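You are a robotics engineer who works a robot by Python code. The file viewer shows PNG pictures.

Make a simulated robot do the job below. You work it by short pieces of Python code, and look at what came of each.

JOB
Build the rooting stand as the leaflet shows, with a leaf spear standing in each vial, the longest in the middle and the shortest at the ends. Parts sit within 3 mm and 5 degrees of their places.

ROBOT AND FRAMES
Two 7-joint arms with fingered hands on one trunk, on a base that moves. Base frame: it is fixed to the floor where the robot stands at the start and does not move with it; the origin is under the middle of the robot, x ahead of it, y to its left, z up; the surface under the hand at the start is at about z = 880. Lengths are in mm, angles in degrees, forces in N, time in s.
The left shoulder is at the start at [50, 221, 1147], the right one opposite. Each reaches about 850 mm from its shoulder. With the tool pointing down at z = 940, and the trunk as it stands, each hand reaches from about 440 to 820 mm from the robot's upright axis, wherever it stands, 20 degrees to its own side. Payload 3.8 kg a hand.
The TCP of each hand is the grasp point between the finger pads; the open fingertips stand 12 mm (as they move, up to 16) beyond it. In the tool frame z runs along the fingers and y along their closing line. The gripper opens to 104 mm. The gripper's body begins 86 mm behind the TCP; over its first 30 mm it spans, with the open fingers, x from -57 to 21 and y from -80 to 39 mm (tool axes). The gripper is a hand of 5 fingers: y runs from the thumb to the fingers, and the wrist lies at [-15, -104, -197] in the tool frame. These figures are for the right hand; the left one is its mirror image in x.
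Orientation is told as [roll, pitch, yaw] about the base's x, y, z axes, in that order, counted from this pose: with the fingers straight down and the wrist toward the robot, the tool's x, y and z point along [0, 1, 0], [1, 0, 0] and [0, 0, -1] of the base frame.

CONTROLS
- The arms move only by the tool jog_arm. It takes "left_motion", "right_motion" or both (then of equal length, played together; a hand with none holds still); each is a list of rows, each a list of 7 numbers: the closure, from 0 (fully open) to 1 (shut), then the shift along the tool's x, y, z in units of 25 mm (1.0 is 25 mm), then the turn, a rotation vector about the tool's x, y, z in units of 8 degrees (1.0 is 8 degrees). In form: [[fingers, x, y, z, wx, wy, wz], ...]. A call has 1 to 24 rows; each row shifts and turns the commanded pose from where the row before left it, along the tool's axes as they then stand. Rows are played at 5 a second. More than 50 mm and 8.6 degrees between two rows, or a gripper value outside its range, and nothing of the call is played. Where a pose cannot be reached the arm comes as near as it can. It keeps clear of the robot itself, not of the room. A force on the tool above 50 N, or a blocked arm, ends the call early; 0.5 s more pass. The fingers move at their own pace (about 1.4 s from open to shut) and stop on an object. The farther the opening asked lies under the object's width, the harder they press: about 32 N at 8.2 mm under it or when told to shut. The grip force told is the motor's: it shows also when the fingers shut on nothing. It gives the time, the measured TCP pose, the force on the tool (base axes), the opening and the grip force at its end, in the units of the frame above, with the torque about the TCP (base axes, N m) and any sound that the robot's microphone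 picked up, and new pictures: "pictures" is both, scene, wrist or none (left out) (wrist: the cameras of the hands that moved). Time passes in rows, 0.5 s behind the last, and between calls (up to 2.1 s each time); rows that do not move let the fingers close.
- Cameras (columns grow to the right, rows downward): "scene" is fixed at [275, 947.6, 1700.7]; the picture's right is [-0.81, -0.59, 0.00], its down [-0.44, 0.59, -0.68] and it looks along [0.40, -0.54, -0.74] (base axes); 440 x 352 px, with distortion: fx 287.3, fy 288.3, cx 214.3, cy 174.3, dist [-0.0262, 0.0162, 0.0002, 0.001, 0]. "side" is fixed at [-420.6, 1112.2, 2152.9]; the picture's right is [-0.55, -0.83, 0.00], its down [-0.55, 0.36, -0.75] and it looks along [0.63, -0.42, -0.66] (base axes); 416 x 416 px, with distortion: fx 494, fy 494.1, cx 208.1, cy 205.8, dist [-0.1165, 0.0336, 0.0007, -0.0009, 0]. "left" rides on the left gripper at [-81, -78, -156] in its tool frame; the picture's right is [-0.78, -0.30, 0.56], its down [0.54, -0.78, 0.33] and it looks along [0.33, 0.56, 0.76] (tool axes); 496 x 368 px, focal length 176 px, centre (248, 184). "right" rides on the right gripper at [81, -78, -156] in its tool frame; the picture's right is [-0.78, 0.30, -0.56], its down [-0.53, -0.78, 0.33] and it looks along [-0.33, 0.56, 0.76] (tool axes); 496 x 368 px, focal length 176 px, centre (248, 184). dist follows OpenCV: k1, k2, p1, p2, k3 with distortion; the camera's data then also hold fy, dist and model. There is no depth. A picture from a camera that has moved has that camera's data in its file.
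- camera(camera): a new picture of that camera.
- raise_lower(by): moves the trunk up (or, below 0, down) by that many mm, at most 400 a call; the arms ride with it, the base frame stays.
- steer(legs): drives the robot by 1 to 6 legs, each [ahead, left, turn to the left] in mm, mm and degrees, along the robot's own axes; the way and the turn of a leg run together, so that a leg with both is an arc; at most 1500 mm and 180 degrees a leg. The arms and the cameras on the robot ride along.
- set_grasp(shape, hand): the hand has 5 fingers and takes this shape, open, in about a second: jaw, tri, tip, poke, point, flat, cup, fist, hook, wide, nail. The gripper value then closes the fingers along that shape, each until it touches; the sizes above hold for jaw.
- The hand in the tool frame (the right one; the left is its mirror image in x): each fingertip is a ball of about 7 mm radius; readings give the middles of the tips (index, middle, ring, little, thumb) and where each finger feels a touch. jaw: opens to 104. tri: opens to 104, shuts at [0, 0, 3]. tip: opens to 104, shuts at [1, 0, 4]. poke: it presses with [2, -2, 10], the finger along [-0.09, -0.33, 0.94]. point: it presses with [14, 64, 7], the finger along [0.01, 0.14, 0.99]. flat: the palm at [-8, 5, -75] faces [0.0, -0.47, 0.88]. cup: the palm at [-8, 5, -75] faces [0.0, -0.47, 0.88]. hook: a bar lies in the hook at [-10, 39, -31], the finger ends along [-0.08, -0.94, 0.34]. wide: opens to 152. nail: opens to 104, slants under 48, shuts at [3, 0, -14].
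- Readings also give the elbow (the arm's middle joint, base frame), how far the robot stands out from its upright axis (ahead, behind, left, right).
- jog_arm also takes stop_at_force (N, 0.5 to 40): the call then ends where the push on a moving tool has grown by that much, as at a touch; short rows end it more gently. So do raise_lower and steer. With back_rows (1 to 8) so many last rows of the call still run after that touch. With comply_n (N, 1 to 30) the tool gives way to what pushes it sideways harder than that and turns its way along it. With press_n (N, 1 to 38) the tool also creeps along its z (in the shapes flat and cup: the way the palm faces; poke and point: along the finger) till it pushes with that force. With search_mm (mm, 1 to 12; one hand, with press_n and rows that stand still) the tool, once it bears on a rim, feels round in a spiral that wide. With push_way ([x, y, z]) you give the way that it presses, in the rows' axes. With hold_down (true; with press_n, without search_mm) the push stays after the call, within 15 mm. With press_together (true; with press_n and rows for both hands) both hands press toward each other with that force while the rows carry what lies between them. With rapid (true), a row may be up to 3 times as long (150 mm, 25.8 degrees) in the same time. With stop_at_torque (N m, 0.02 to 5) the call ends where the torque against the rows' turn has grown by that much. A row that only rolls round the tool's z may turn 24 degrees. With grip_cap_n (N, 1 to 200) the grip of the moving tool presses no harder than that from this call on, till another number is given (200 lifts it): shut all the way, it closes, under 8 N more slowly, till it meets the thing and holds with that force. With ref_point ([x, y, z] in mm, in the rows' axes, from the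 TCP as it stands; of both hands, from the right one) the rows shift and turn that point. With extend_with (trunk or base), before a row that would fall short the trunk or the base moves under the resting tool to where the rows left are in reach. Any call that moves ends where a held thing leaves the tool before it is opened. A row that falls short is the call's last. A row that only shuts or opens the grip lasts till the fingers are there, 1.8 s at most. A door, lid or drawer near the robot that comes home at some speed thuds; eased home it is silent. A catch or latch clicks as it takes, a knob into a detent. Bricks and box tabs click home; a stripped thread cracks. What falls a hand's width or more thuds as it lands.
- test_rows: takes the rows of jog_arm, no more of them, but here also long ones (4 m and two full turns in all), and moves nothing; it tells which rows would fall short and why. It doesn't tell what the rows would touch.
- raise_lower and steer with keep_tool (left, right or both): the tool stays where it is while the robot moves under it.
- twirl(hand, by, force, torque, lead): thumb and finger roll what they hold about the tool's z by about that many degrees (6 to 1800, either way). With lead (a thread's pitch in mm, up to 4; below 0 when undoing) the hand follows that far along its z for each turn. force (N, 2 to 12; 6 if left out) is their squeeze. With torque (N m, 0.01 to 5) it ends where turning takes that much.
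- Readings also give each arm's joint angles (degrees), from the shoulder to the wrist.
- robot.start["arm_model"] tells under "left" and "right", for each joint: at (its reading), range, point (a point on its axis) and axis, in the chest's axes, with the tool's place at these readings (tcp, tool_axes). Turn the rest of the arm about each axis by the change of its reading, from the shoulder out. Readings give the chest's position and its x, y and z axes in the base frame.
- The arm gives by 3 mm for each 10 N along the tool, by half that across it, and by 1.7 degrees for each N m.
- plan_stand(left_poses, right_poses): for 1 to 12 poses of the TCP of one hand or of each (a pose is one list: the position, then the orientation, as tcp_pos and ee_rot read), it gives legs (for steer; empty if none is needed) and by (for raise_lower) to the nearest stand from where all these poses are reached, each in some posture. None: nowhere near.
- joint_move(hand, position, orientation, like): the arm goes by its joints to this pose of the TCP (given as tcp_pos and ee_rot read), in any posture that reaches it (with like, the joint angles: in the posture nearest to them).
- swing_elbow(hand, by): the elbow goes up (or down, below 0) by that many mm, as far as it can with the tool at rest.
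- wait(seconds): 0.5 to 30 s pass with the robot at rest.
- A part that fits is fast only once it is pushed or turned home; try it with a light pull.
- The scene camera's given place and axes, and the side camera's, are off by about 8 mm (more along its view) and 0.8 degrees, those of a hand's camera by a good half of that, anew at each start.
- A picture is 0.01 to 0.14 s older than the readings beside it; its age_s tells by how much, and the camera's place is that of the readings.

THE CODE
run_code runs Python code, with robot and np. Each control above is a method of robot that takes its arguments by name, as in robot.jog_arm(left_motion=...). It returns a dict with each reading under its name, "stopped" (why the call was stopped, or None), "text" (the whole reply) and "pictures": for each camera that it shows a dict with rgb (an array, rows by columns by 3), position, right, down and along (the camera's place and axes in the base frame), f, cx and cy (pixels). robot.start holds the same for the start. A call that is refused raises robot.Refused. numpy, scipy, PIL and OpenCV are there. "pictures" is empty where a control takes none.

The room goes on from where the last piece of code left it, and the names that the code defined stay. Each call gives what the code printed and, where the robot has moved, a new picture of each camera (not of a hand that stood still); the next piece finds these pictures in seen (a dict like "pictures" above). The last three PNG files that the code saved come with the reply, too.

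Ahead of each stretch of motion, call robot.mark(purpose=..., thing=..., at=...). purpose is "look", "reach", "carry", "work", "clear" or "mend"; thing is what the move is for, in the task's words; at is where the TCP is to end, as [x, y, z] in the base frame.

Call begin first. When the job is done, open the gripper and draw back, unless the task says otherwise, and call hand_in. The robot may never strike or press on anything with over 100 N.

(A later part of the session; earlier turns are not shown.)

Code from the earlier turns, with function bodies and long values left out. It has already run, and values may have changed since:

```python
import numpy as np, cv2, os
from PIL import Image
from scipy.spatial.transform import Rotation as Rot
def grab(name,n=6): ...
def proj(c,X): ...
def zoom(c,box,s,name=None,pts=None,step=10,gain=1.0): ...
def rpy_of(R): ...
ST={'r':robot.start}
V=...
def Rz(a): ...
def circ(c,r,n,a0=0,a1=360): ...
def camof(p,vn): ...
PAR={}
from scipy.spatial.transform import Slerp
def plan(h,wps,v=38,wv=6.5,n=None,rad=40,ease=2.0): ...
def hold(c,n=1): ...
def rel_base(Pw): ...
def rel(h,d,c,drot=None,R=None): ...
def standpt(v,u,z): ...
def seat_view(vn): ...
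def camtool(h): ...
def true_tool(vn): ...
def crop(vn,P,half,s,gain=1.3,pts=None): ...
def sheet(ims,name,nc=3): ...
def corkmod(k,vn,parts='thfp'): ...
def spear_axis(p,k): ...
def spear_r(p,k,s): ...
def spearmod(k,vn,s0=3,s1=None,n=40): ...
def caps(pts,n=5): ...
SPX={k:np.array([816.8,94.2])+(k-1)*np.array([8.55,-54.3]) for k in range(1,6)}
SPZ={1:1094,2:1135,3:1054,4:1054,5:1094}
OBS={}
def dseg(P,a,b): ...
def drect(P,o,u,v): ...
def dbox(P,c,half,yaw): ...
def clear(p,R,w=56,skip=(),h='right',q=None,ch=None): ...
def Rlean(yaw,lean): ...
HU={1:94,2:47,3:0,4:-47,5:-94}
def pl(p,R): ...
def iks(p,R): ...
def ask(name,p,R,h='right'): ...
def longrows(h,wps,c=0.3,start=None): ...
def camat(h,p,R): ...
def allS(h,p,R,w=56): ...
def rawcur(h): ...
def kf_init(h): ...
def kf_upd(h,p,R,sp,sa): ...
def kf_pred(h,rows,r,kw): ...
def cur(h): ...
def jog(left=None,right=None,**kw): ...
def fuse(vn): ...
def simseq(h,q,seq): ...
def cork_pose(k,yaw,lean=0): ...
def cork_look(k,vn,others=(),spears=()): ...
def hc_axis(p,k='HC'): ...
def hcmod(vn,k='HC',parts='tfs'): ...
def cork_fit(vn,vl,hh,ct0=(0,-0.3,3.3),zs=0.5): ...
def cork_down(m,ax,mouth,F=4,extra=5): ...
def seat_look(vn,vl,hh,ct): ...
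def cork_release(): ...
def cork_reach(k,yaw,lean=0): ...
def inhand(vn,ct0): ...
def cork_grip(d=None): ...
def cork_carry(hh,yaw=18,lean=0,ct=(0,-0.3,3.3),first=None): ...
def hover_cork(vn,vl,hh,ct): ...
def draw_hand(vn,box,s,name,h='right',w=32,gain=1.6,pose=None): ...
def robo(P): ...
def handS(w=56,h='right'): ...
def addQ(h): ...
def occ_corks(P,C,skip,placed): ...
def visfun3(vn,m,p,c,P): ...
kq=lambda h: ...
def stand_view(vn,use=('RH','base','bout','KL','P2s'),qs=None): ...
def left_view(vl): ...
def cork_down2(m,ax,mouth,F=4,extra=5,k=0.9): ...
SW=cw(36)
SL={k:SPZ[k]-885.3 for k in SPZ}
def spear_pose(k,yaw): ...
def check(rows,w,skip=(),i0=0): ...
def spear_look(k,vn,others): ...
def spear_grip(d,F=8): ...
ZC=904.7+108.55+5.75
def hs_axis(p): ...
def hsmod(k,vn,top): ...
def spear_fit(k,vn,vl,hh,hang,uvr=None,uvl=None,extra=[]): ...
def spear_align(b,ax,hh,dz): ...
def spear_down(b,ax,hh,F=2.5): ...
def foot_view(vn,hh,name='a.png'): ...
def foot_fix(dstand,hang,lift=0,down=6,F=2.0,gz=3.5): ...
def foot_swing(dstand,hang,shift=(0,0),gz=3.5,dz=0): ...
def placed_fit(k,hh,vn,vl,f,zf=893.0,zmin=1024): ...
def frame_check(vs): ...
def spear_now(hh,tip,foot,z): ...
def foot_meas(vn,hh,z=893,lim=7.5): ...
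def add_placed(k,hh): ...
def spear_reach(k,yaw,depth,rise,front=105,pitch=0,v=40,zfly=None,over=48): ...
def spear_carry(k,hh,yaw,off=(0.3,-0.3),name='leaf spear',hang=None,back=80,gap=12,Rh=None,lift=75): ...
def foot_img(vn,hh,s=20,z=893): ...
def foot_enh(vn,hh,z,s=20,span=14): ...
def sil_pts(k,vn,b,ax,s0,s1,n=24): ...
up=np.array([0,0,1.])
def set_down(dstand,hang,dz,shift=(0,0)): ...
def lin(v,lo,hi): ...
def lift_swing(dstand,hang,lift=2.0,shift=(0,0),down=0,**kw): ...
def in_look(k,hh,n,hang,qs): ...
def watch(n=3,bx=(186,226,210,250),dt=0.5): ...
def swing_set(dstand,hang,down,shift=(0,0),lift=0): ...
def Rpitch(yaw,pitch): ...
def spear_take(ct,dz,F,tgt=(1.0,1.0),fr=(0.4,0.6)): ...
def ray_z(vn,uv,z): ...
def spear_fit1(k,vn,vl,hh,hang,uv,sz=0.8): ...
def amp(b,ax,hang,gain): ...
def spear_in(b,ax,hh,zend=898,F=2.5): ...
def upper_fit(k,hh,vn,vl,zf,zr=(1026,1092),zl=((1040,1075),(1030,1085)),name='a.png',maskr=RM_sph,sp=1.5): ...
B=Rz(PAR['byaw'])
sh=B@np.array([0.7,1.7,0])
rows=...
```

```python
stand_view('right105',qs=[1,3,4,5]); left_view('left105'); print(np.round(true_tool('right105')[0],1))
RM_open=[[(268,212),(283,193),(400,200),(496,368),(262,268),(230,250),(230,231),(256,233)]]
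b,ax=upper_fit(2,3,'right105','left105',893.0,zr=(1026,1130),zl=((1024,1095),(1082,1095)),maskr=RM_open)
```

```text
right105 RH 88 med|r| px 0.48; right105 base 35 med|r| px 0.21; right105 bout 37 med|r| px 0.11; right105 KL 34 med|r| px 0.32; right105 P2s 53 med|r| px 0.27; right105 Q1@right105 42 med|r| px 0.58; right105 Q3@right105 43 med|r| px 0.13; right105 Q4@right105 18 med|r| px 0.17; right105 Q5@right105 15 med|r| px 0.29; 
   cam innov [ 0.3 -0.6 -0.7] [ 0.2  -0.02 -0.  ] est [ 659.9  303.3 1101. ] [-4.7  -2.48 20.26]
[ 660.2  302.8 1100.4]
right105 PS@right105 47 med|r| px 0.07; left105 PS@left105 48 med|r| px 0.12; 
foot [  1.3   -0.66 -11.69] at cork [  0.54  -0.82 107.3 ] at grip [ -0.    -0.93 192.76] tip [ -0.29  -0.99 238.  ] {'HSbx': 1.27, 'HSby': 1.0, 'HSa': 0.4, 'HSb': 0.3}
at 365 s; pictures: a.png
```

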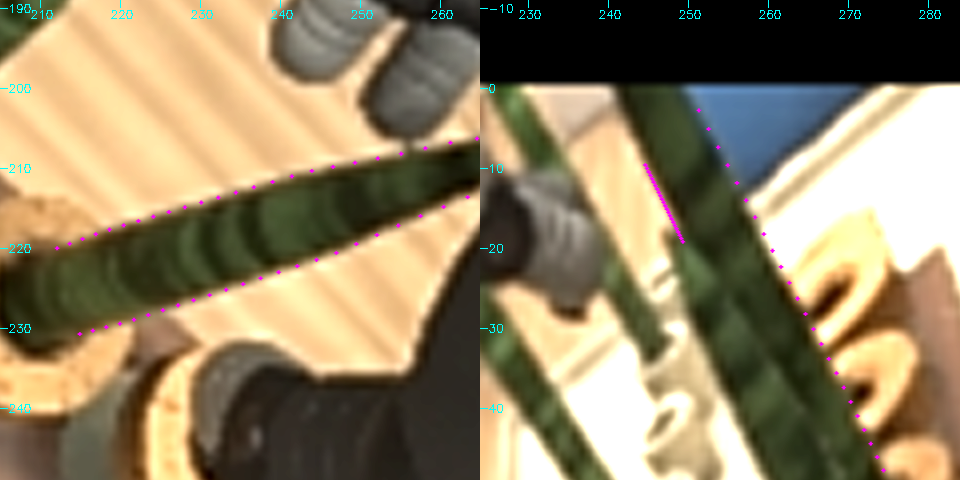

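```python
add_placed(2,3)
def Rrp(yaw,pitch,roll): return Rz(yaw)@Rot.from_euler('y',pitch,degrees=True).as_matrix()@Rot.from_euler('x',roll,degrees=True).as_matrix()@Rlean(0,0)
print(np.round(rpy_of(Rrp(-5,-3.5,-1.5)),2))
def spear_reach(k,Rg,depth,rise,v=36,over=48,mid=None,off=(0,-2.3)):
    p,R=cur('right'); g=np.r_[SPX[k]+np.array(off),SPZ[k]-depth]-Rg@np.array([1.0,0.6,0]); zt=SPZ[k]+over
    sl=Slerp([0,1],Rot.from_matrix([R,Rg])); w1=np.r_[p[:2],p[2]+rise]; w3=np.r_[g[:2],zt]
    wps=[(w1,None,SW)]+([(np.array(mid,float),sl(0.6).as_matrix(),SW)] if mid is not None else [])+[(w3,Rg,SW),(g,Rg,SW)]
    rows=plan('right',wps,v=v,rad=[24]+([80] if mid is not None else [])+[22],ease=3)
    for rw in rows: rw[0]=SW
    print([np.round(q).astype(int).tolist() for q,Q in plan.poses])
    print([clear(q,Q,36)[::2] for q,Q in plan.poses])
    check(rows,36,(f'S{k}',),2); return rows,g
rows,g=spear_reach(1,Rrp(-5,-3.5,-1.5),18,85)
```

```text
[-1.5 -3.5 -5. ]
[[660, 303, 1104], [660, 303, 1121], [660, 303, 1152], [666, 295, 1181], [685, 269, 1179], [705, 243, 1173], [724, 216, 1168], [744, 189, 1162], [763, 163, 1157], [783, 136, 1151], [803, 109, 1146], [816, 91, 1126], [816, 91, 1095], [816, 91, 1079], [816, 91, 1076]]
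[(10.7, 'V3'), (10.7, 'V3'), (12.8, 'V3'), (33.1, 'V3'), (41.5, 'V3'), (61.9, 'V3'), (88.5, 'V3'), (108.8, 'S1'), (79.3, 'S1'), (54.7, 'S1'), (41.3, 'S1'), (27.1, 'S1'), (11.2, 'S1'), (10.9, 'S1'), (10.9, 'S1')]
15 rows (12.8, 'index', 'V3')
q end [ 106.   50.  -81.   96. -118.   84. -122.] min [ 106.   26.  -81.   92. -118.   84. -126.] max [ 118.   50.  -74.  109. -105.   96. -115.]
every row is in reach
at 365 s; pictures: scene, side
```

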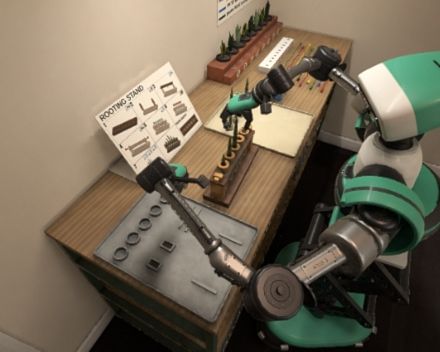

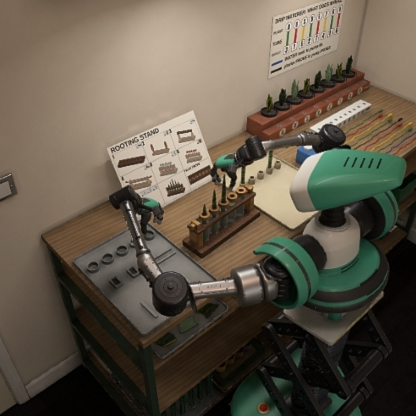

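```python
robot.mark(purpose='reach',thing='mid-length leaf spear',at=[float(g[0]),float(g[1]),1062.])
r=jog(right=rows)
```

```text
right pos [816.8, 89.1, 1075.1] rot [-1.8, -3.7, -4.7] F [0.6, 0.3, 0.8] T [-0.02, 0.01, 0.04] w 37.1 gf 0.0 q [106, 50, -81, 96, -119, 84, -123]
   tips [[8.8, 24.4, 3.5], [-8.7, 26.1, 4.2], [-24.5, -7.1, -55.3], [-37.5, -7.7, -62.2], [0.4, -25.6, 2.9]] touch None meanF None
   kf innov [ 0.6 -1.8 -0.9] [-0.32 -0.17  0.28] est [ 816.3   90.6 1075.9] [-1.53 -3.52 -4.97]
at 368 s; pictures: scene, right, side
```

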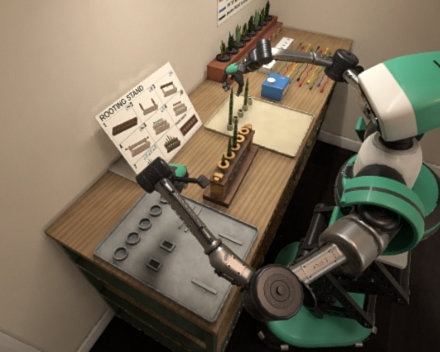

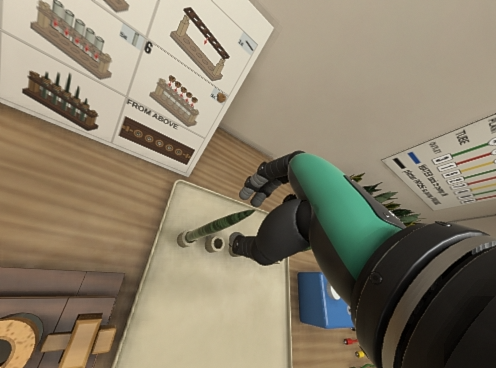

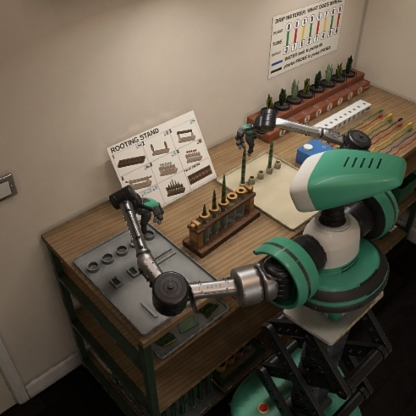

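```python
ct=spear_look(1,'right106',(4,))
```

```text
right106 S1@right106 99 med|r| px 0.15; 
   cam innov [-0.3  0.8  0.3] [-0.58  0.23  0.44] est [ 816.3   90.9 1076.1] [-1.67 -3.48 -4.86]
tool [ 816.    91.5 1076.2] [-2.13 -3.34 -4.5 ] spear at fingertip level in tool [2.95 0.83 3.45] tip [  2.2   2.2 -17.7]
at 368 s; pictures: a.png
```

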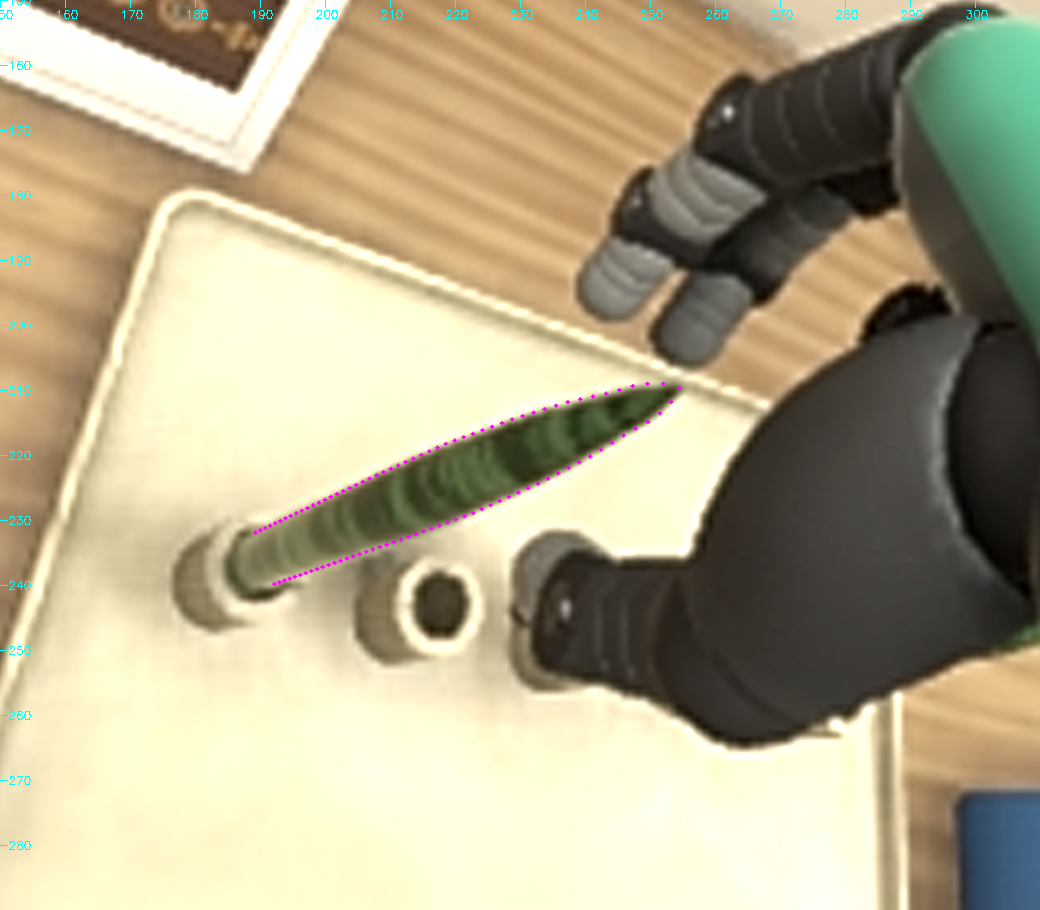

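```python
r=spear_take(ct,15,3.5,tgt=(2.0,1.0))
```

```text
right pos [816.4, 89.3, 1062.2] rot [-1.7, -3.7, -4.7] F [-0.4, -0.2, 0.5] T [0.0, -0.02, 0.02] w 0.0 gf 2.9 q [107, 51, -84, 97, -119, 82, -122]
   tips [[8.8, 7.6, 4.8], [-9.4, 2.3, 4.6], [-25.1, -7.5, -58.4], [-37.0, -8.1, -65.0], [0.0, -7.6, 3.1]] touch [[4.4, 3.7, 4.5], [-3.5, 2.7, 3.5], None, None, [-2.0, -2.7, 3.5]] meanF None
   kf innov [ 0.2 -2.6  1.2] [-0.05 -0.22  0.16] est [ 816.3   91.6 1061.2] [-1.68 -3.5  -4.85]
at 371 s; pictures: scene, right, side
```

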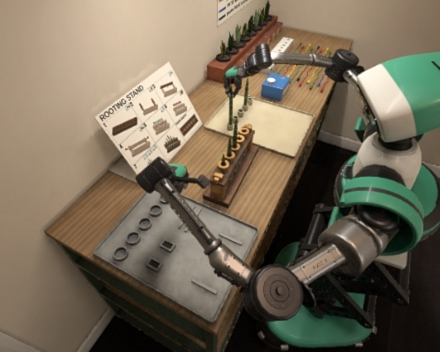

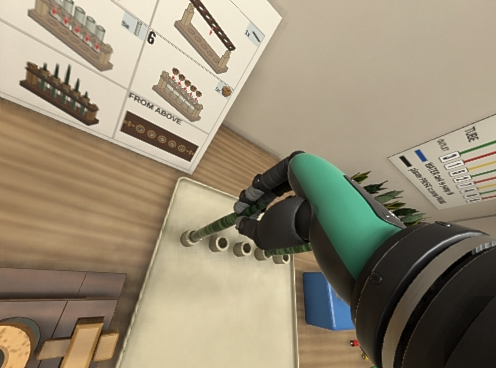

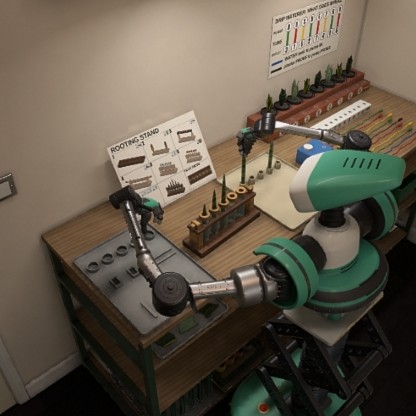

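```python
def spear_carry(k,hh,Rh,off=(0.5,1.5),name='leaf spear',gap=10,lift=120,fr=0.45):
    p,R=cur('right'); hang=p[2]-885.3; Q=np.array([PAR[f'Q{hh}x'],PAR[f'Q{hh}y']])
    tgt=np.r_[Q,ZC+gap+hang]-Rh@np.array([off[0],off[1],0]); zt=tgt[2]+20
    robot.mark(purpose='carry',thing=name,at=[float(x) for x in tgt-[0,0,126+gap]])
    sl=Slerp([0,1],Rot.from_matrix([R,Rh]))
    w1=np.r_[p[:2],p[2]+lift]; w3=np.r_[p[:2]+(tgt[:2]-p[:2])*fr,zt]
    wps=[(w1,None,1),(w3,sl(0.5).as_matrix(),1),(np.r_[tgt[:2],zt],Rh,1),(tgt,Rh,1)]
    rows=plan('right',wps,v=28,rad=[65,50,18],ease=3.5)
    if len(rows)>24: rows=plan('right',wps,v=28,rad=[65,50,18],ease=3.5,n=24)
    for rw in rows: rw[0]=1.0
    dm=[]
    for q,Qq in plan.poses:
        P=np.array([q-[0,0,s] for s in np.linspace(0,hang,25)]); dm.append(min((round(float(f(P).min()-7.5),1),o) for o,f in OBS.items() if o not in(f'S{k}','table')))
    print('spear clearance',dm); print([np.round(q).astype(int).tolist() for q,Qq in plan.poses])
    check(rows,6,(f'S{k}',)); return rows,hang
rows,hang=spear_carry(1,4,Rrp(18,-3.5,-0.5),name='mid-length leaf spear'); print(hang)
```

```text
spear clearance [(91.1, 'base'), (91.1, 'base'), (92.4, 'base'), (100.1, 'base'), (101.1, 'rail'), (90.7, 'rail'), (77.6, 'rail'), (64.8, 'rail'), (54.0, 'tenons'), (46.8, 'tenons'), (38.1, 'corks'), (27.8, 'corks'), (26.7, 'corks'), (14.6, 'corks'), (4.1, 'corks'), (2.4, 'corks')]
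[[816, 92, 1063], [816, 92, 1074], [816, 92, 1097], [816, 92, 1125], [813, 95, 1152], [805, 104, 1177], [792, 119, 1196], [775, 138, 1208], [757, 158, 1217], [739, 179, 1223], [721, 199, 1225], [702, 220, 1225], [684, 241, 1225], [671, 255, 1217], [670, 257, 1207], [670, 257, 1205]]
16 rows (59.8, 'index', 'V3')
q end [ 120.   33.  -72.  102. -101.   95. -122.] min [ 107.   33.  -84.   88. -118.   83. -130.] max [ 122.   50.  -72.  102. -100.   96. -121.]
every row is in reach
175.88963384281806
at 371 s; pictures: scene, side
```

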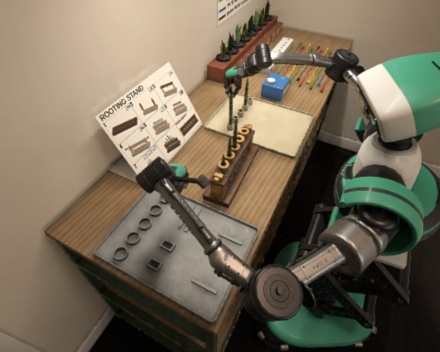

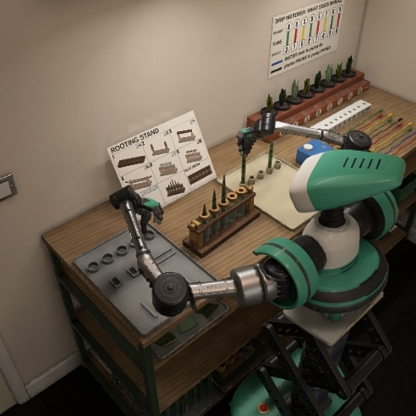

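```python
r=jog(right=rows+hold(1,2))
```

```text
right pos [670.4, 256.6, 1204.4] rot [-0.5, -3.3, 18.0] F [-0.2, 0.7, -0.5] T [-0.05, 0.01, 0.02] w 0.0 gf 4.0 q [119, 33, -71, 102, -101, 96, -122]
   tips [[8.8, 7.6, 4.8], [-9.2, 2.1, 2.3], [-25.1, -5.0, -60.8], [-37.0, -6.5, -67.2], [-1.1, -7.2, 2.9]] touch [[3.6, 5.5, 4.6], [-3.6, 2.2, 2.6], None, None, [-1.7, -1.4, 4.1]] meanF [-0.04, -0.13, -0.12]
   kf innov [ 0.6 -0.4 -0.4] [-0.06  0.19 -0.  ] est [ 670.   256.9 1204.7] [-0.5  -3.47 18.  ]
at 375 s; pictures: scene, right, side
```

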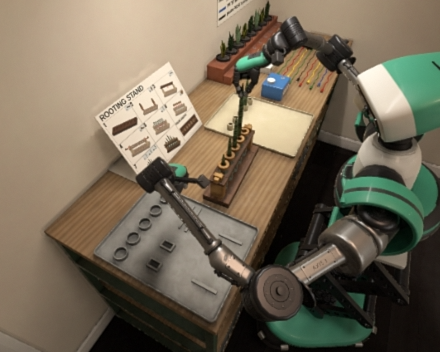

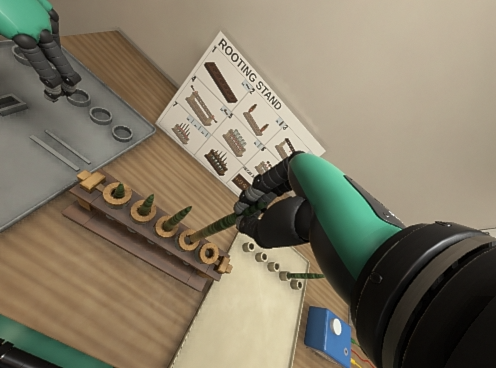

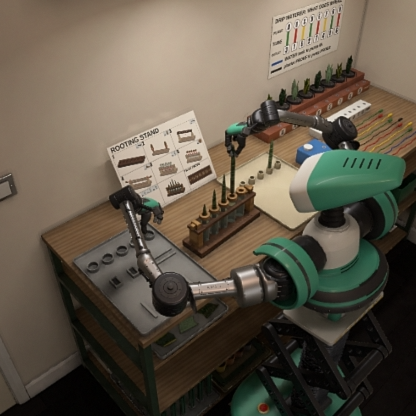

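```python
stand_view('right107',qs=[1,2,5]); left_view('left107')
Q=np.array([PAR['Q4x'],PAR['Q4y'],ZC])
sheet([crop(v,Q+[0,0,25],30,8,gain=1.7,pts=circ(Q,9,16)[0]) for v in ('right107','left107')],'b.png',2)
```

```text
right107 RH 91 med|r| px 0.28; right107 base 15 med|r| px 0.13; right107 bout 36 med|r| px 0.08; right107 KL 34 med|r| px 0.5; right107 P2s 52 med|r| px 0.27; right107 Q1@right107 49 med|r| px 0.4; right107 Q2@right107 49 med|r| px 0.21; right107 Q5@right107 49 med|r| px 0.21; 
   cam innov [-0.2 -0.2 -0.8] [0.02 0.11 0.04] est [ 669.9  256.9 1204.5] [-0.49 -3.45 18.01]
at 375 s; pictures: b.png
```

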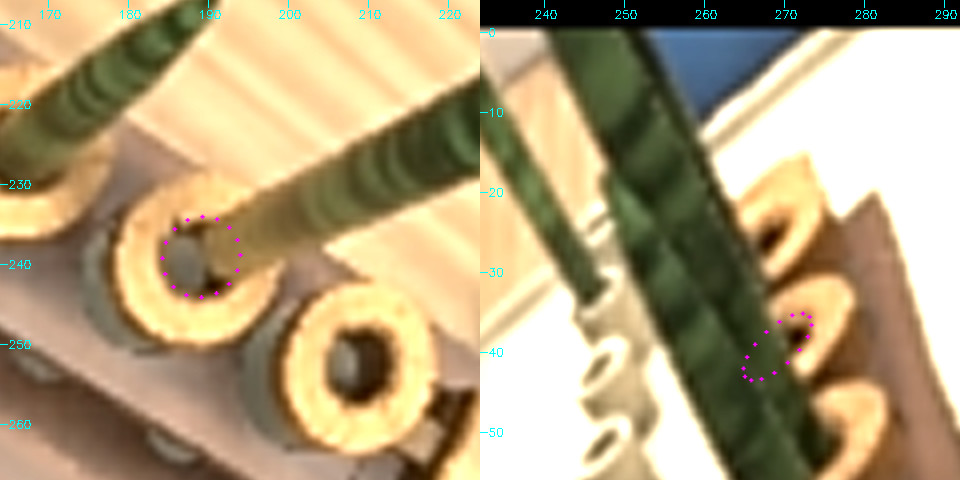

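```python
b,ax=spear_fit1(1,'right107','left107',4,175.9,(193.8,238.0))
```

```text
right107 HS@right107 76 med|r| px 0.12; 
foot-hole [ 4.13 -2.23  9.1 ] grip-hole [ -0.39   2.03 181.46] grip in tool [2.78 1.74 3.56] hang 175.8 tilt -1.5 1.42 {'HSbx': 0.52, 'HSby': 0.33, 'HSbz': 0.79, 'HSa': 0.49, 'HSb': 0.24}
at 375 s; pictures: a.png
```

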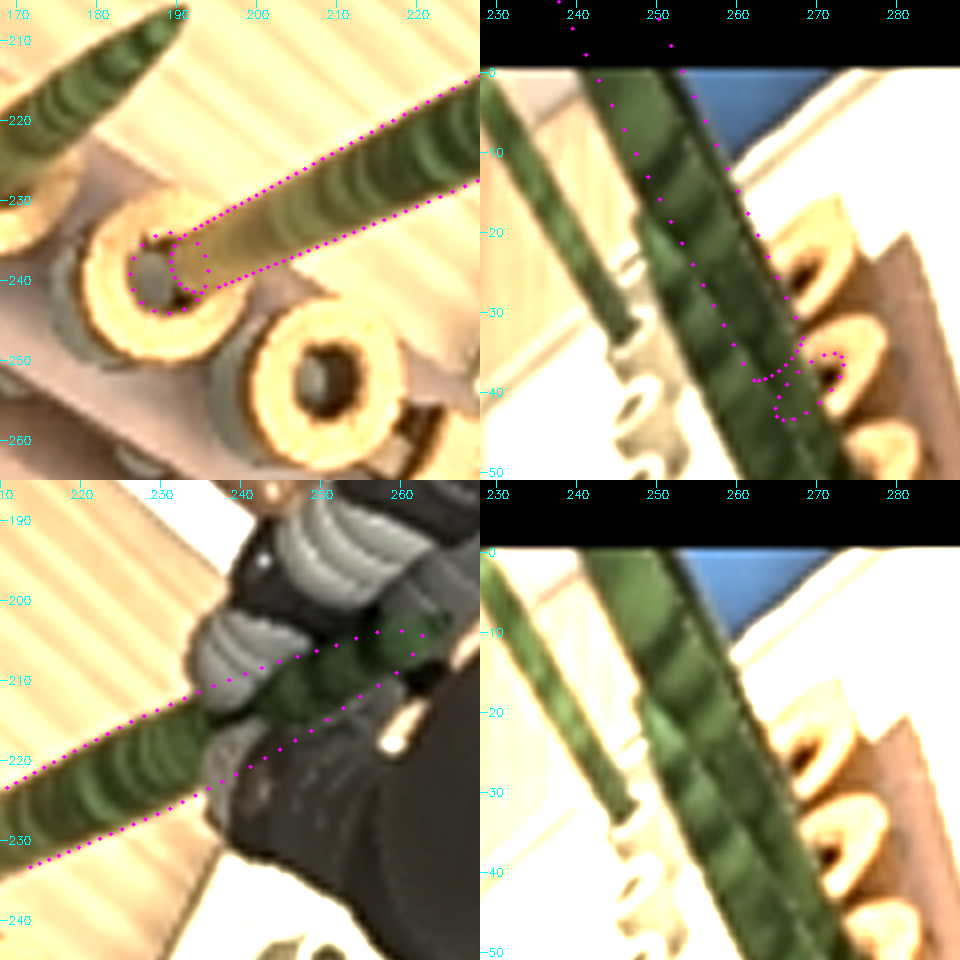

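```python
from scipy.optimize import brentq
def family(k,vn,hh,b,uvt,hangs):
    c=camof(PAR,vn); pt,Rt=true_tool(vn); uvb=proj(c,b)[0]; Q=np.array([PAR[f'Q{hh}x'],PAR[f'Q{hh}y'],ZC]); out=[]
    for h in hangs:
        bb=ray_z(vn,uvb,pt[2]-h); zt=brentq(lambda z:np.linalg.norm(ray_z(vn,uvt,z)-bb)-SL[k],bb[2]+SL[k]-20,bb[2]+SL[k]+3); t=ray_z(vn,uvt,zt); a=(t-bb)/SL[k]
        g=bb+a*(pt[2]-3.5-bb[2])/a[2]; print(h,'foot-hole',np.round(bb-Q,2),'grip-hole',np.round(g-Q,2),'grip in tool',np.round(Rt.T@(g-pt),2),'tilt',np.round(np.degrees(a[:2]),2)); out.append((bb,a))
    return out
Image.fromarray(zoom(camof(PAR,'right107'),(245,190,280,220),24,None,gain=3.2)).save('a.png')
fam=family(1,'right107',4,b,(266.3,202.6),[173,174.5,176,177.5])
```

```text
173 foot-hole [ 3.15 -1.79 11.94] grip-hole [  1.31   1.41 181.44] grip in tool [1.66 3.16 3.68] tilt [-0.62  1.08]
174.5 foot-hole [ 3.67 -2.03 10.44] grip-hole [  2.54   0.91 181.44] grip in tool [0.81 4.17 3.75] tilt [-0.38  0.98]
176 foot-hole [ 4.19 -2.26  8.94] grip-hole [  3.78   0.41 181.44] grip in tool [-0.05  5.19  3.81] tilt [-0.14  0.89]
177.5 foot-hole [ 4.71 -2.49  7.44] grip-hole [  5.03  -0.1  181.44] grip in tool [-0.92  6.22  3.88] tilt [0.11 0.79]
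at 375 s; pictures: a.png
```

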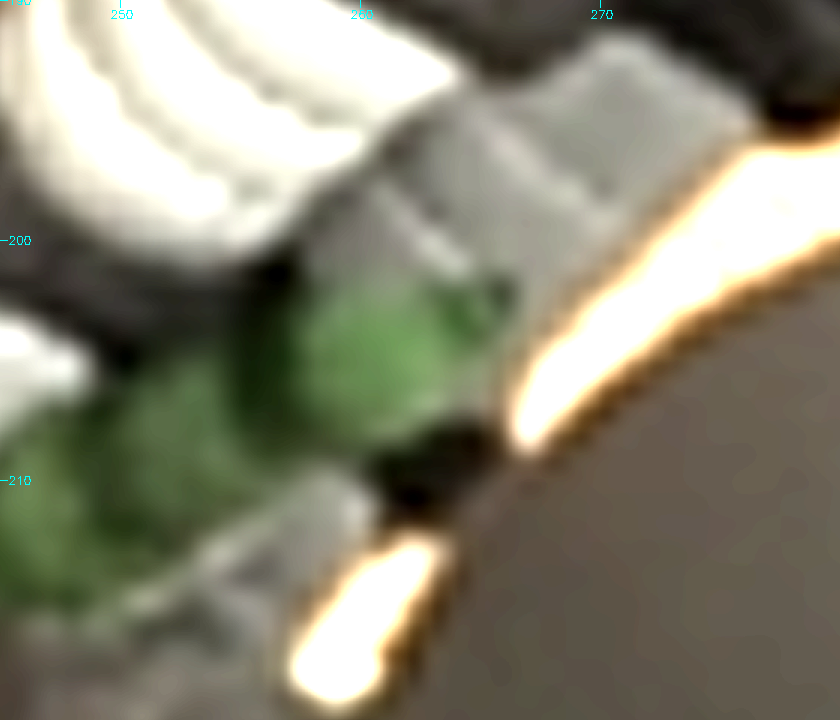

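```python
b=Q+np.array([3.5,-1.95,9.2]); g_=Q+np.array([1.1,1.5,181.4]); ax=(g_-b)/np.linalg.norm(g_-b)
b2,a2=amp(b,ax,175.7,1.3)
r=spear_in(b2,a2,4,zend=897)
```

```text
shift [-1.03 -1.61  0.06] turn [ 1.49  1.04 -0.  ]
right pos [669.9, 253.0, 1073.6] rot [1.0, -2.9, 17.7] F [0.5, 0.2, 0.2] T [-0.02, 0.0, -0.04] w 0.0 gf 3.1 q [107, 41, -78, 117, -112, 86, -113]
   tips [[8.8, 7.6, 4.8], [-9.2, 2.1, 2.3], [-25.1, -5.0, -60.8], [-37.0, -6.5, -67.2], [-1.1, -7.2, 2.9]] touch [[4.5, 4.5, 3.9], [-3.6, 3.4, 3.0], None, None, [-2.3, -1.4, 3.9]] meanF None
   kf innov [ 1.  -2.3  0.2] [-0.25 -0.05 -0.23] est [ 669.   254.9 1073.4] [ 1.21 -2.92 17.89]
foot z 897.1
at 382 s; pictures: scene, right, side
```

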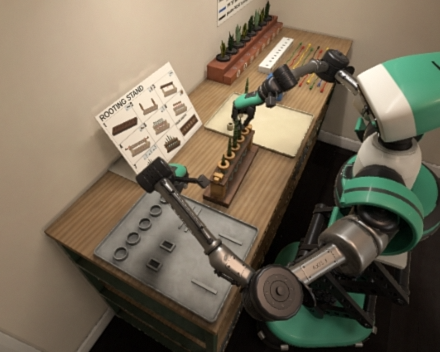

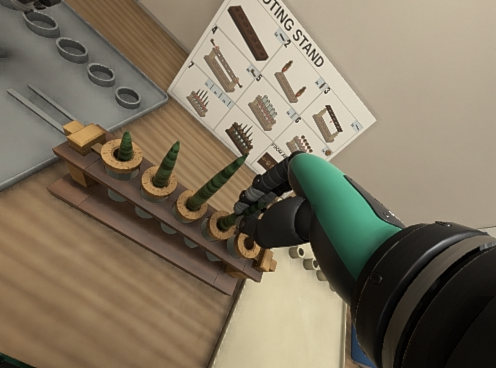

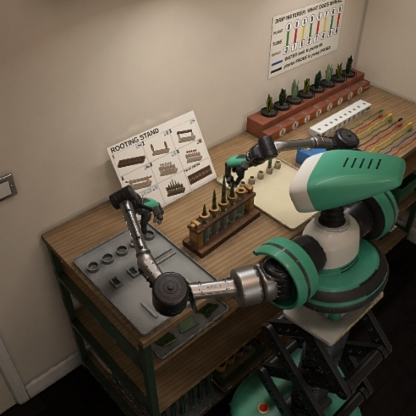

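```python
f=in_look(1,4,108,175.7,[1,2,5])
b,ax=upper_fit(1,4,'right108',None,897.0,zr=(1026,1098),name='b.png',maskr=[[(232,200),(246,172),(290,148),(310,148),(400,200),(496,200),(496,368),(350,368),(310,258),(262,256),(234,236),(234,212),(252,218),(268,206),(266,200),(250,202),(244,211)]])
```

```text
right108 RH 73 med|r| px 0.32; right108 base 36 med|r| px 0.36; right108 bout 35 med|r| px 0.09; right108 KL 29 med|r| px 0.38; right108 P2s 48 med|r| px 0.45; right108 Q1@right108 49 med|r| px 0.32; right108 Q2@right108 43 med|r| px 0.56; right108 Q5@right108 7 med|r| px 0.33; 
   cam innov [-0.2 -0.5 -0. ] [-0.09 -0.18 -0.  ] est [ 669.   254.7 1073.3] [ 1.18 -2.95 17.9 ]
[ 668.8  254.4 1073.3] 897.6
right108 foot -1.25 -7.0 2.6
right108 PS@right108 27 med|r| px 0.13; 
foot [ 0.85 -1.23 -7.69] at cork [  2.73  -2.35 107.29] at grip [  3.68  -2.91 165.12] tip [  4.27  -3.26 200.97] {'HSbx': 2.46, 'HSby': 1.29, 'HSa': 1.08, 'HSb': 0.52}
at 382 s; pictures: a.png, b.png
```

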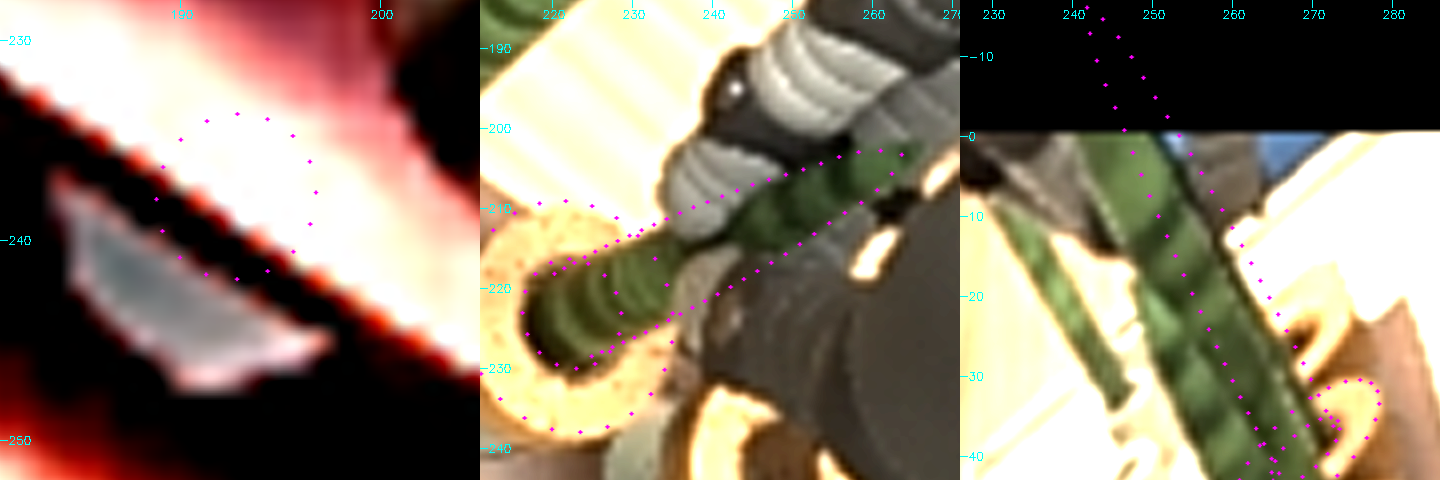

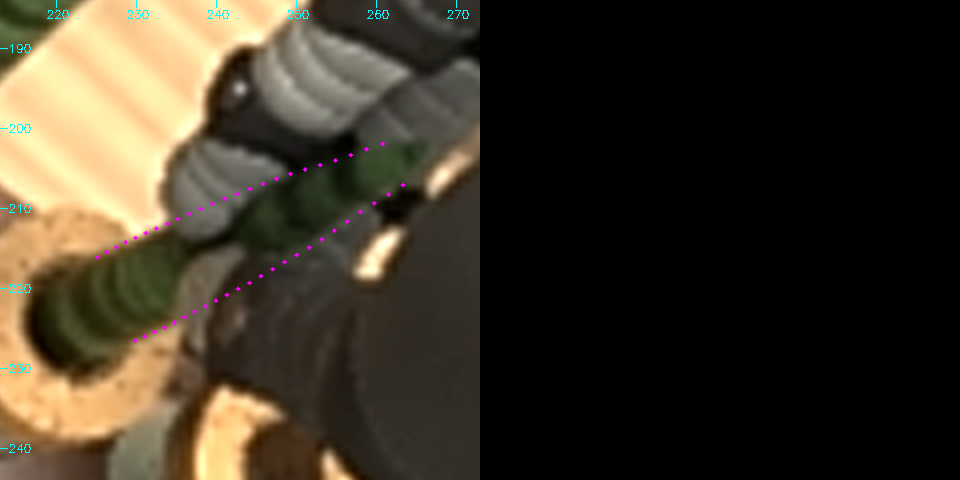

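```python
c=camof(PAR,'left108'); b0=standpt(0,HU[4],897.6); b3=standpt(0.5,HU[3]-0.8,893)
pts=np.vstack([sil_pts(1,'left108',b0,up,120,190,12),circ(Q,9,16)[0],circ(Q,19,24)[0]])
sheet([zoom(c,(240,0,285,50),14,None,gain=2.2,pts=proj(c,pts)),zoom(c,(240,0,285,50),14,None,gain=2.2,pts=proj(c,sil_pts(2,'left108',b3,up,126,200,12)))],'a.png',2)
print(np.round(rel_base(Q)-[0,HU[4],0],2))
pt,Rt=true_tool('right108'); print('grip by tool',np.round(rel_base(pt+Rt@np.array([1.6,2.9,3.5]))-[0,HU[4],0],2))
```

```text
[  0.25   0.16 114.31]
grip by tool [  0.16  -0.84 165.33]
at 382 s; pictures: a.png
```

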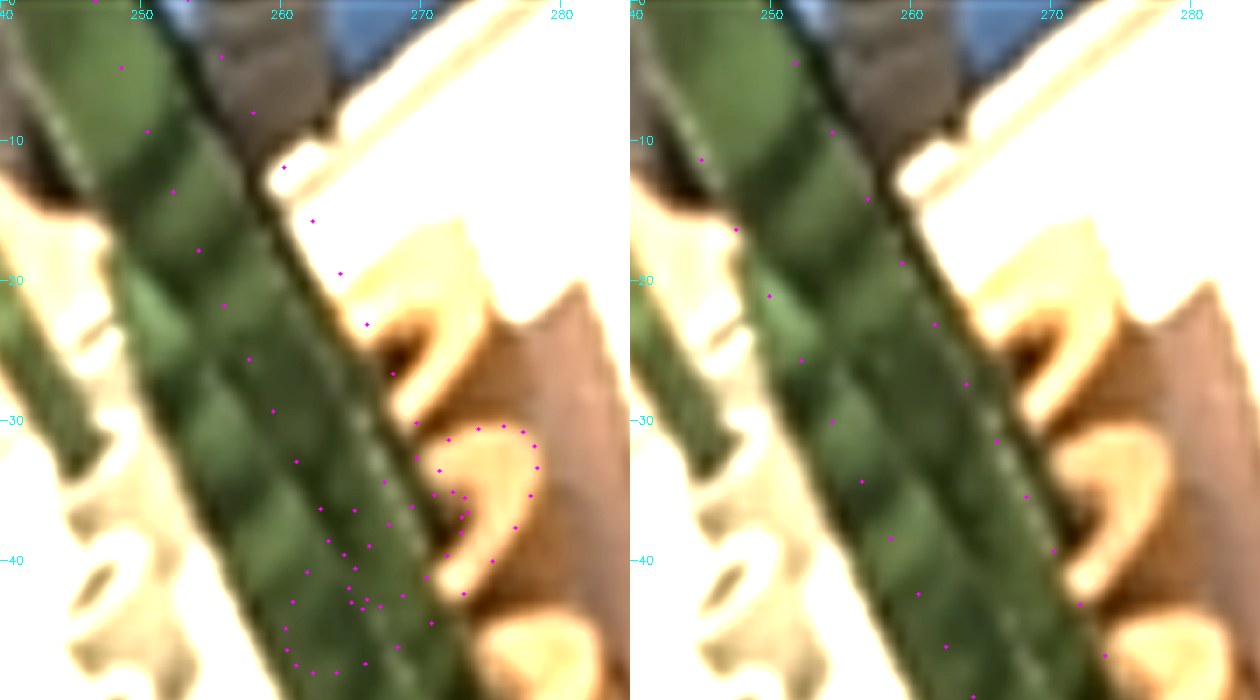

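```python
sh=B@np.array([-1.1,1.0,0])
rows=[rel('right',sh*0.7-[0,0,0.8],1),rel('right',sh*0.3-[0,0,1.4],1),rel('right',[0,0,-1.8],1),rel('right',[0,0,-1.4],1),rel('right',[0,0,-1.0],1)]
r=jog(right=rows)
```

```text
right pos [669.2, 254.4, 1067.8] rot [1.0, -2.9, 17.8] F [0.2, 0.4, 0.4] T [-0.01, 0.0, 0.01] w 0.0 gf 3.3 q [106, 41, -79, 118, -114, 85, -113]
   tips [[8.8, 7.6, 4.8], [-9.2, 2.1, 2.3], [-25.1, -5.0, -60.8], [-37.0, -6.5, -67.2], [-1.1, -7.2, 2.9]] touch [[4.0, 5.8, 3.4], [-3.5, 2.9, 2.6], None, None, [-1.5, -0.6, 2.6]] meanF None
   kf innov [ 1.5 -1.1  0.9] [-0.19 -0.   -0.11] est [ 667.9  255.4 1067. ] [ 1.16 -2.95 17.89]
at 383 s; pictures: scene, right, side
```

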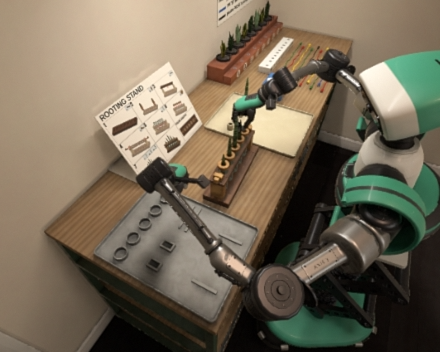

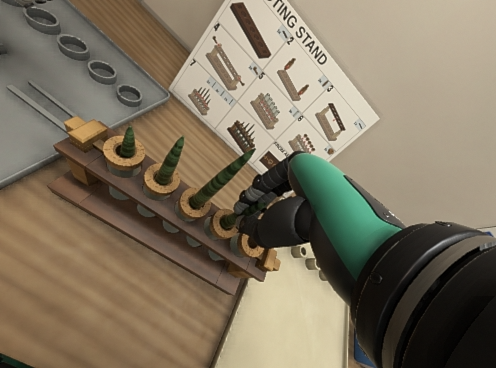

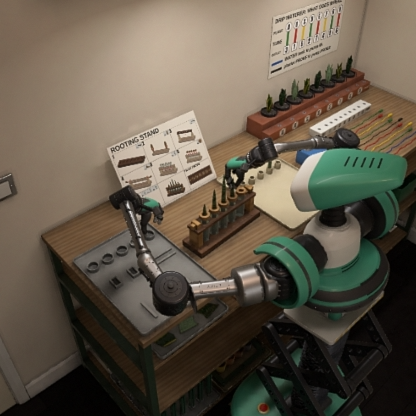

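```python
f=in_look(1,4,109,175.7,[1,2,5])
```

```text
right109 RH 70 med|r| px 0.41; right109 base 36 med|r| px 0.28; right109 bout 36 med|r| px 0.1; right109 KL 29 med|r| px 0.34; right109 P2s 54 med|r| px 0.35; right109 Q1@right109 49 med|r| px 0.35; right109 Q2@right109 42 med|r| px 0.44; right109 Q5@right109 6 med|r| px 0.23; 
   cam innov [-0.7 -0.  -0.4] [-0.07 -0.05  0.02] est [ 667.7  255.4 1066.9] [ 1.15 -2.95 17.89]
[ 667.2  255.4 1066.7] 893
right109 foot 3.0 4.0 2.7
at 383 s; pictures: a.png
```

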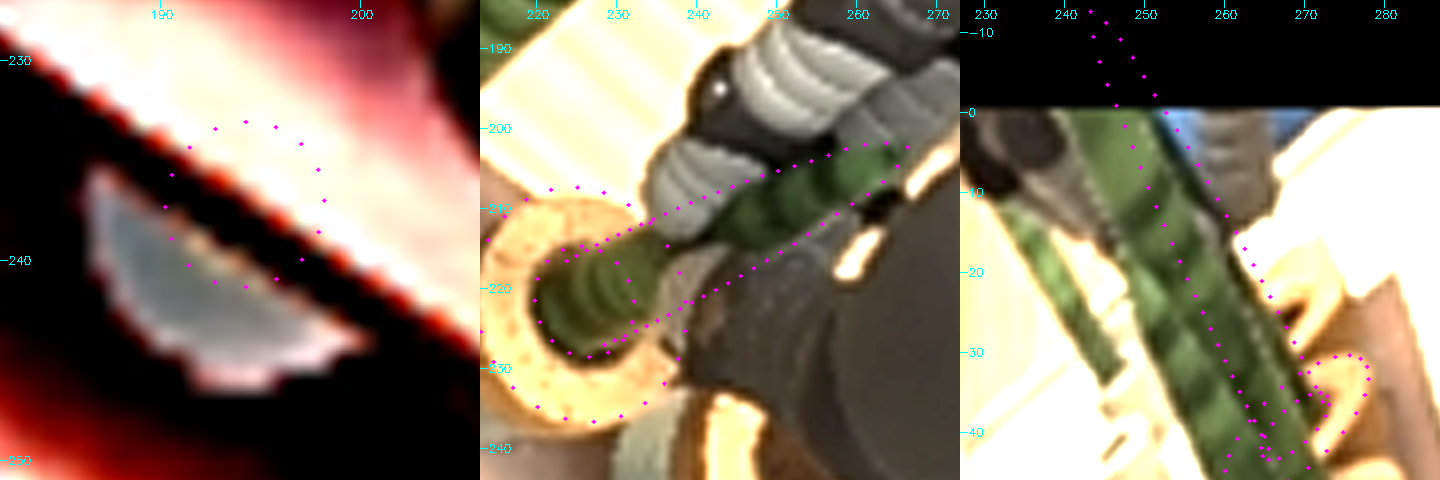

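```python
c=grab('right',16); c['r']={k:v for k,v in ST['r'].items() if k!='pictures'}; V['right109']=('right',c,1)
sheet([foot_enh('right109',h,893,s=16,span=12) for h in (1,2,3,4)]+[foot_enh('right109',5,893,s=16,span=12),crop('right109',standpt(0,-23,920),32,6,gain=2.2)],'a.png',3)
```

```text
at 383 s; pictures: a.png
```

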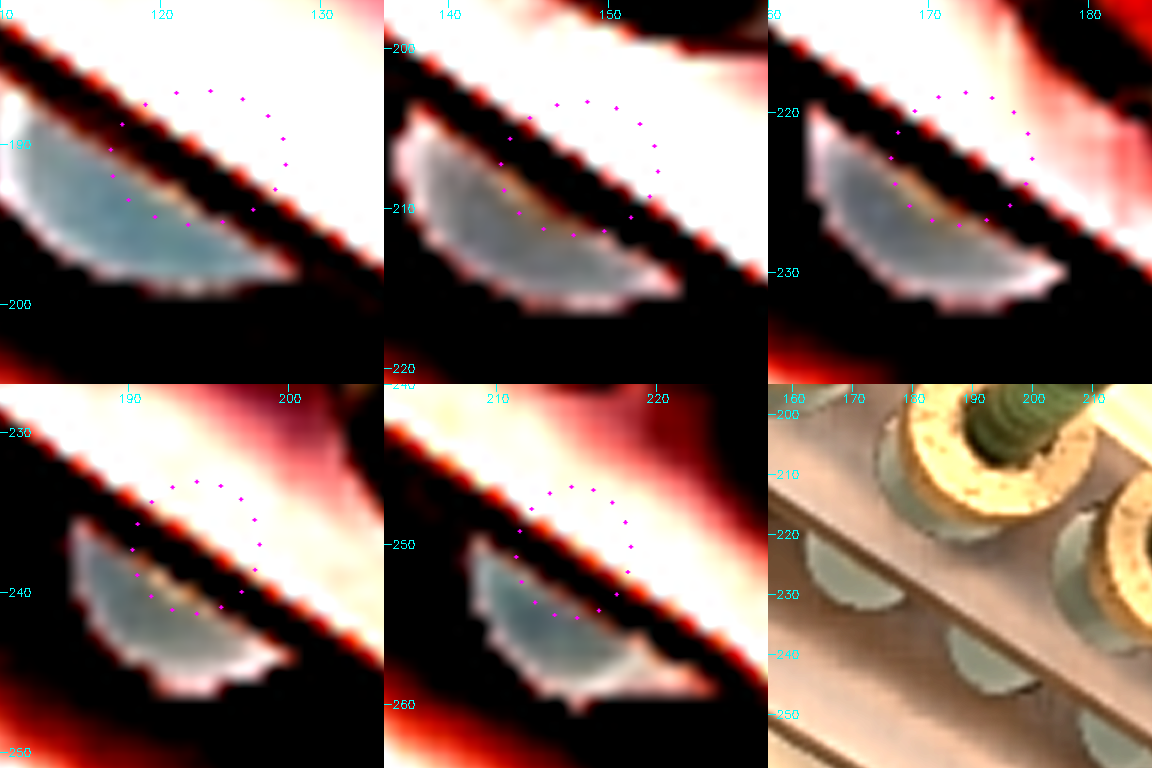

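```python
r=jog(right=[rel('right',[0,0,-1.3],1)])
```

```text
right pos [667.0, 256.6, 1066.7] rot [1.0, -2.9, 17.8] F [-1.1, 0.5, 2.2] T [-0.02, -0.02, -0.02] w 0.0 gf 3.8 q [106, 41, -79, 118, -114, 85, -112]
   tips [[8.8, 7.6, 4.8], [-9.2, 2.1, 2.3], [-25.1, -5.0, -60.8], [-37.0, -6.5, -67.2], [-1.1, -7.2, 2.9]] touch [[4.0, 4.7, 3.7], [-2.7, 3.4, 2.6], None, None, [-1.6, -1.0, 3.6]] meanF None
at 383 s; pictures: scene, side
```

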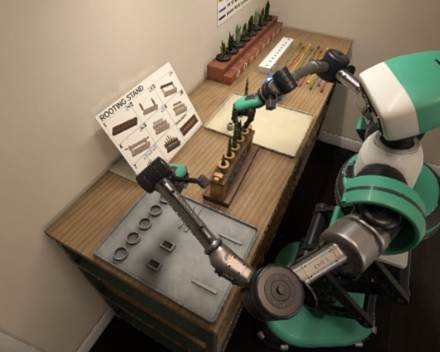

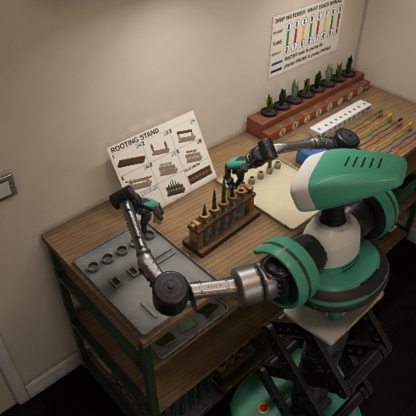

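```python
robot.mark(purpose='clear',thing='mid-length leaf spear',at=[667.7,255.4,1145.])
r=jog(right=hold(SW,1))
f=in_look(1,4,110,175.7,[1,2,4])
sheet([foot_enh('right110',h,893,s=16,span=12) for h in (2,3,4)],'b.png',3)
```

```text
right pos [667.5, 256.6, 1064.6] rot [1.0, -2.8, 17.8] F [0.6, -0.5, 0.9] T [0.01, 0.01, 0.0] w 35.8 gf 0.1 q [106, 41, -79, 118, -114, 85, -112]
   tips [[9.3, 25.0, 4.1], [-9.4, 24.5, 4.0], [-24.2, -7.0, -54.2], [-35.9, -8.2, -62.8], [0.3, -26.0, 2.8]] touch None meanF [0.23, -0.05, 0.82]
right110 RH 70 med|r| px 0.51; right110 base 36 med|r| px 0.33; right110 bout 35 med|r| px 0.1; right110 KL 29 med|r| px 0.41; right110 P2s 53 med|r| px 0.38; right110 Q1@right110 47 med|r| px 0.44; right110 Q2@right110 44 med|r| px 0.28; right110 Q4@right110 42 med|r| px 0.23; 
   cam innov [-0.2  1.2 -0.7] [-0.1  -0.01 -0.03] est [ 667.7  255.6 1065.5] [ 1.13 -2.95 17.89]
[ 667.5  256.6 1064.9] 893
right110 foot 1.5 -7.0 2.6
at 385 s; pictures: scene, right, side, a.png, b.png
```

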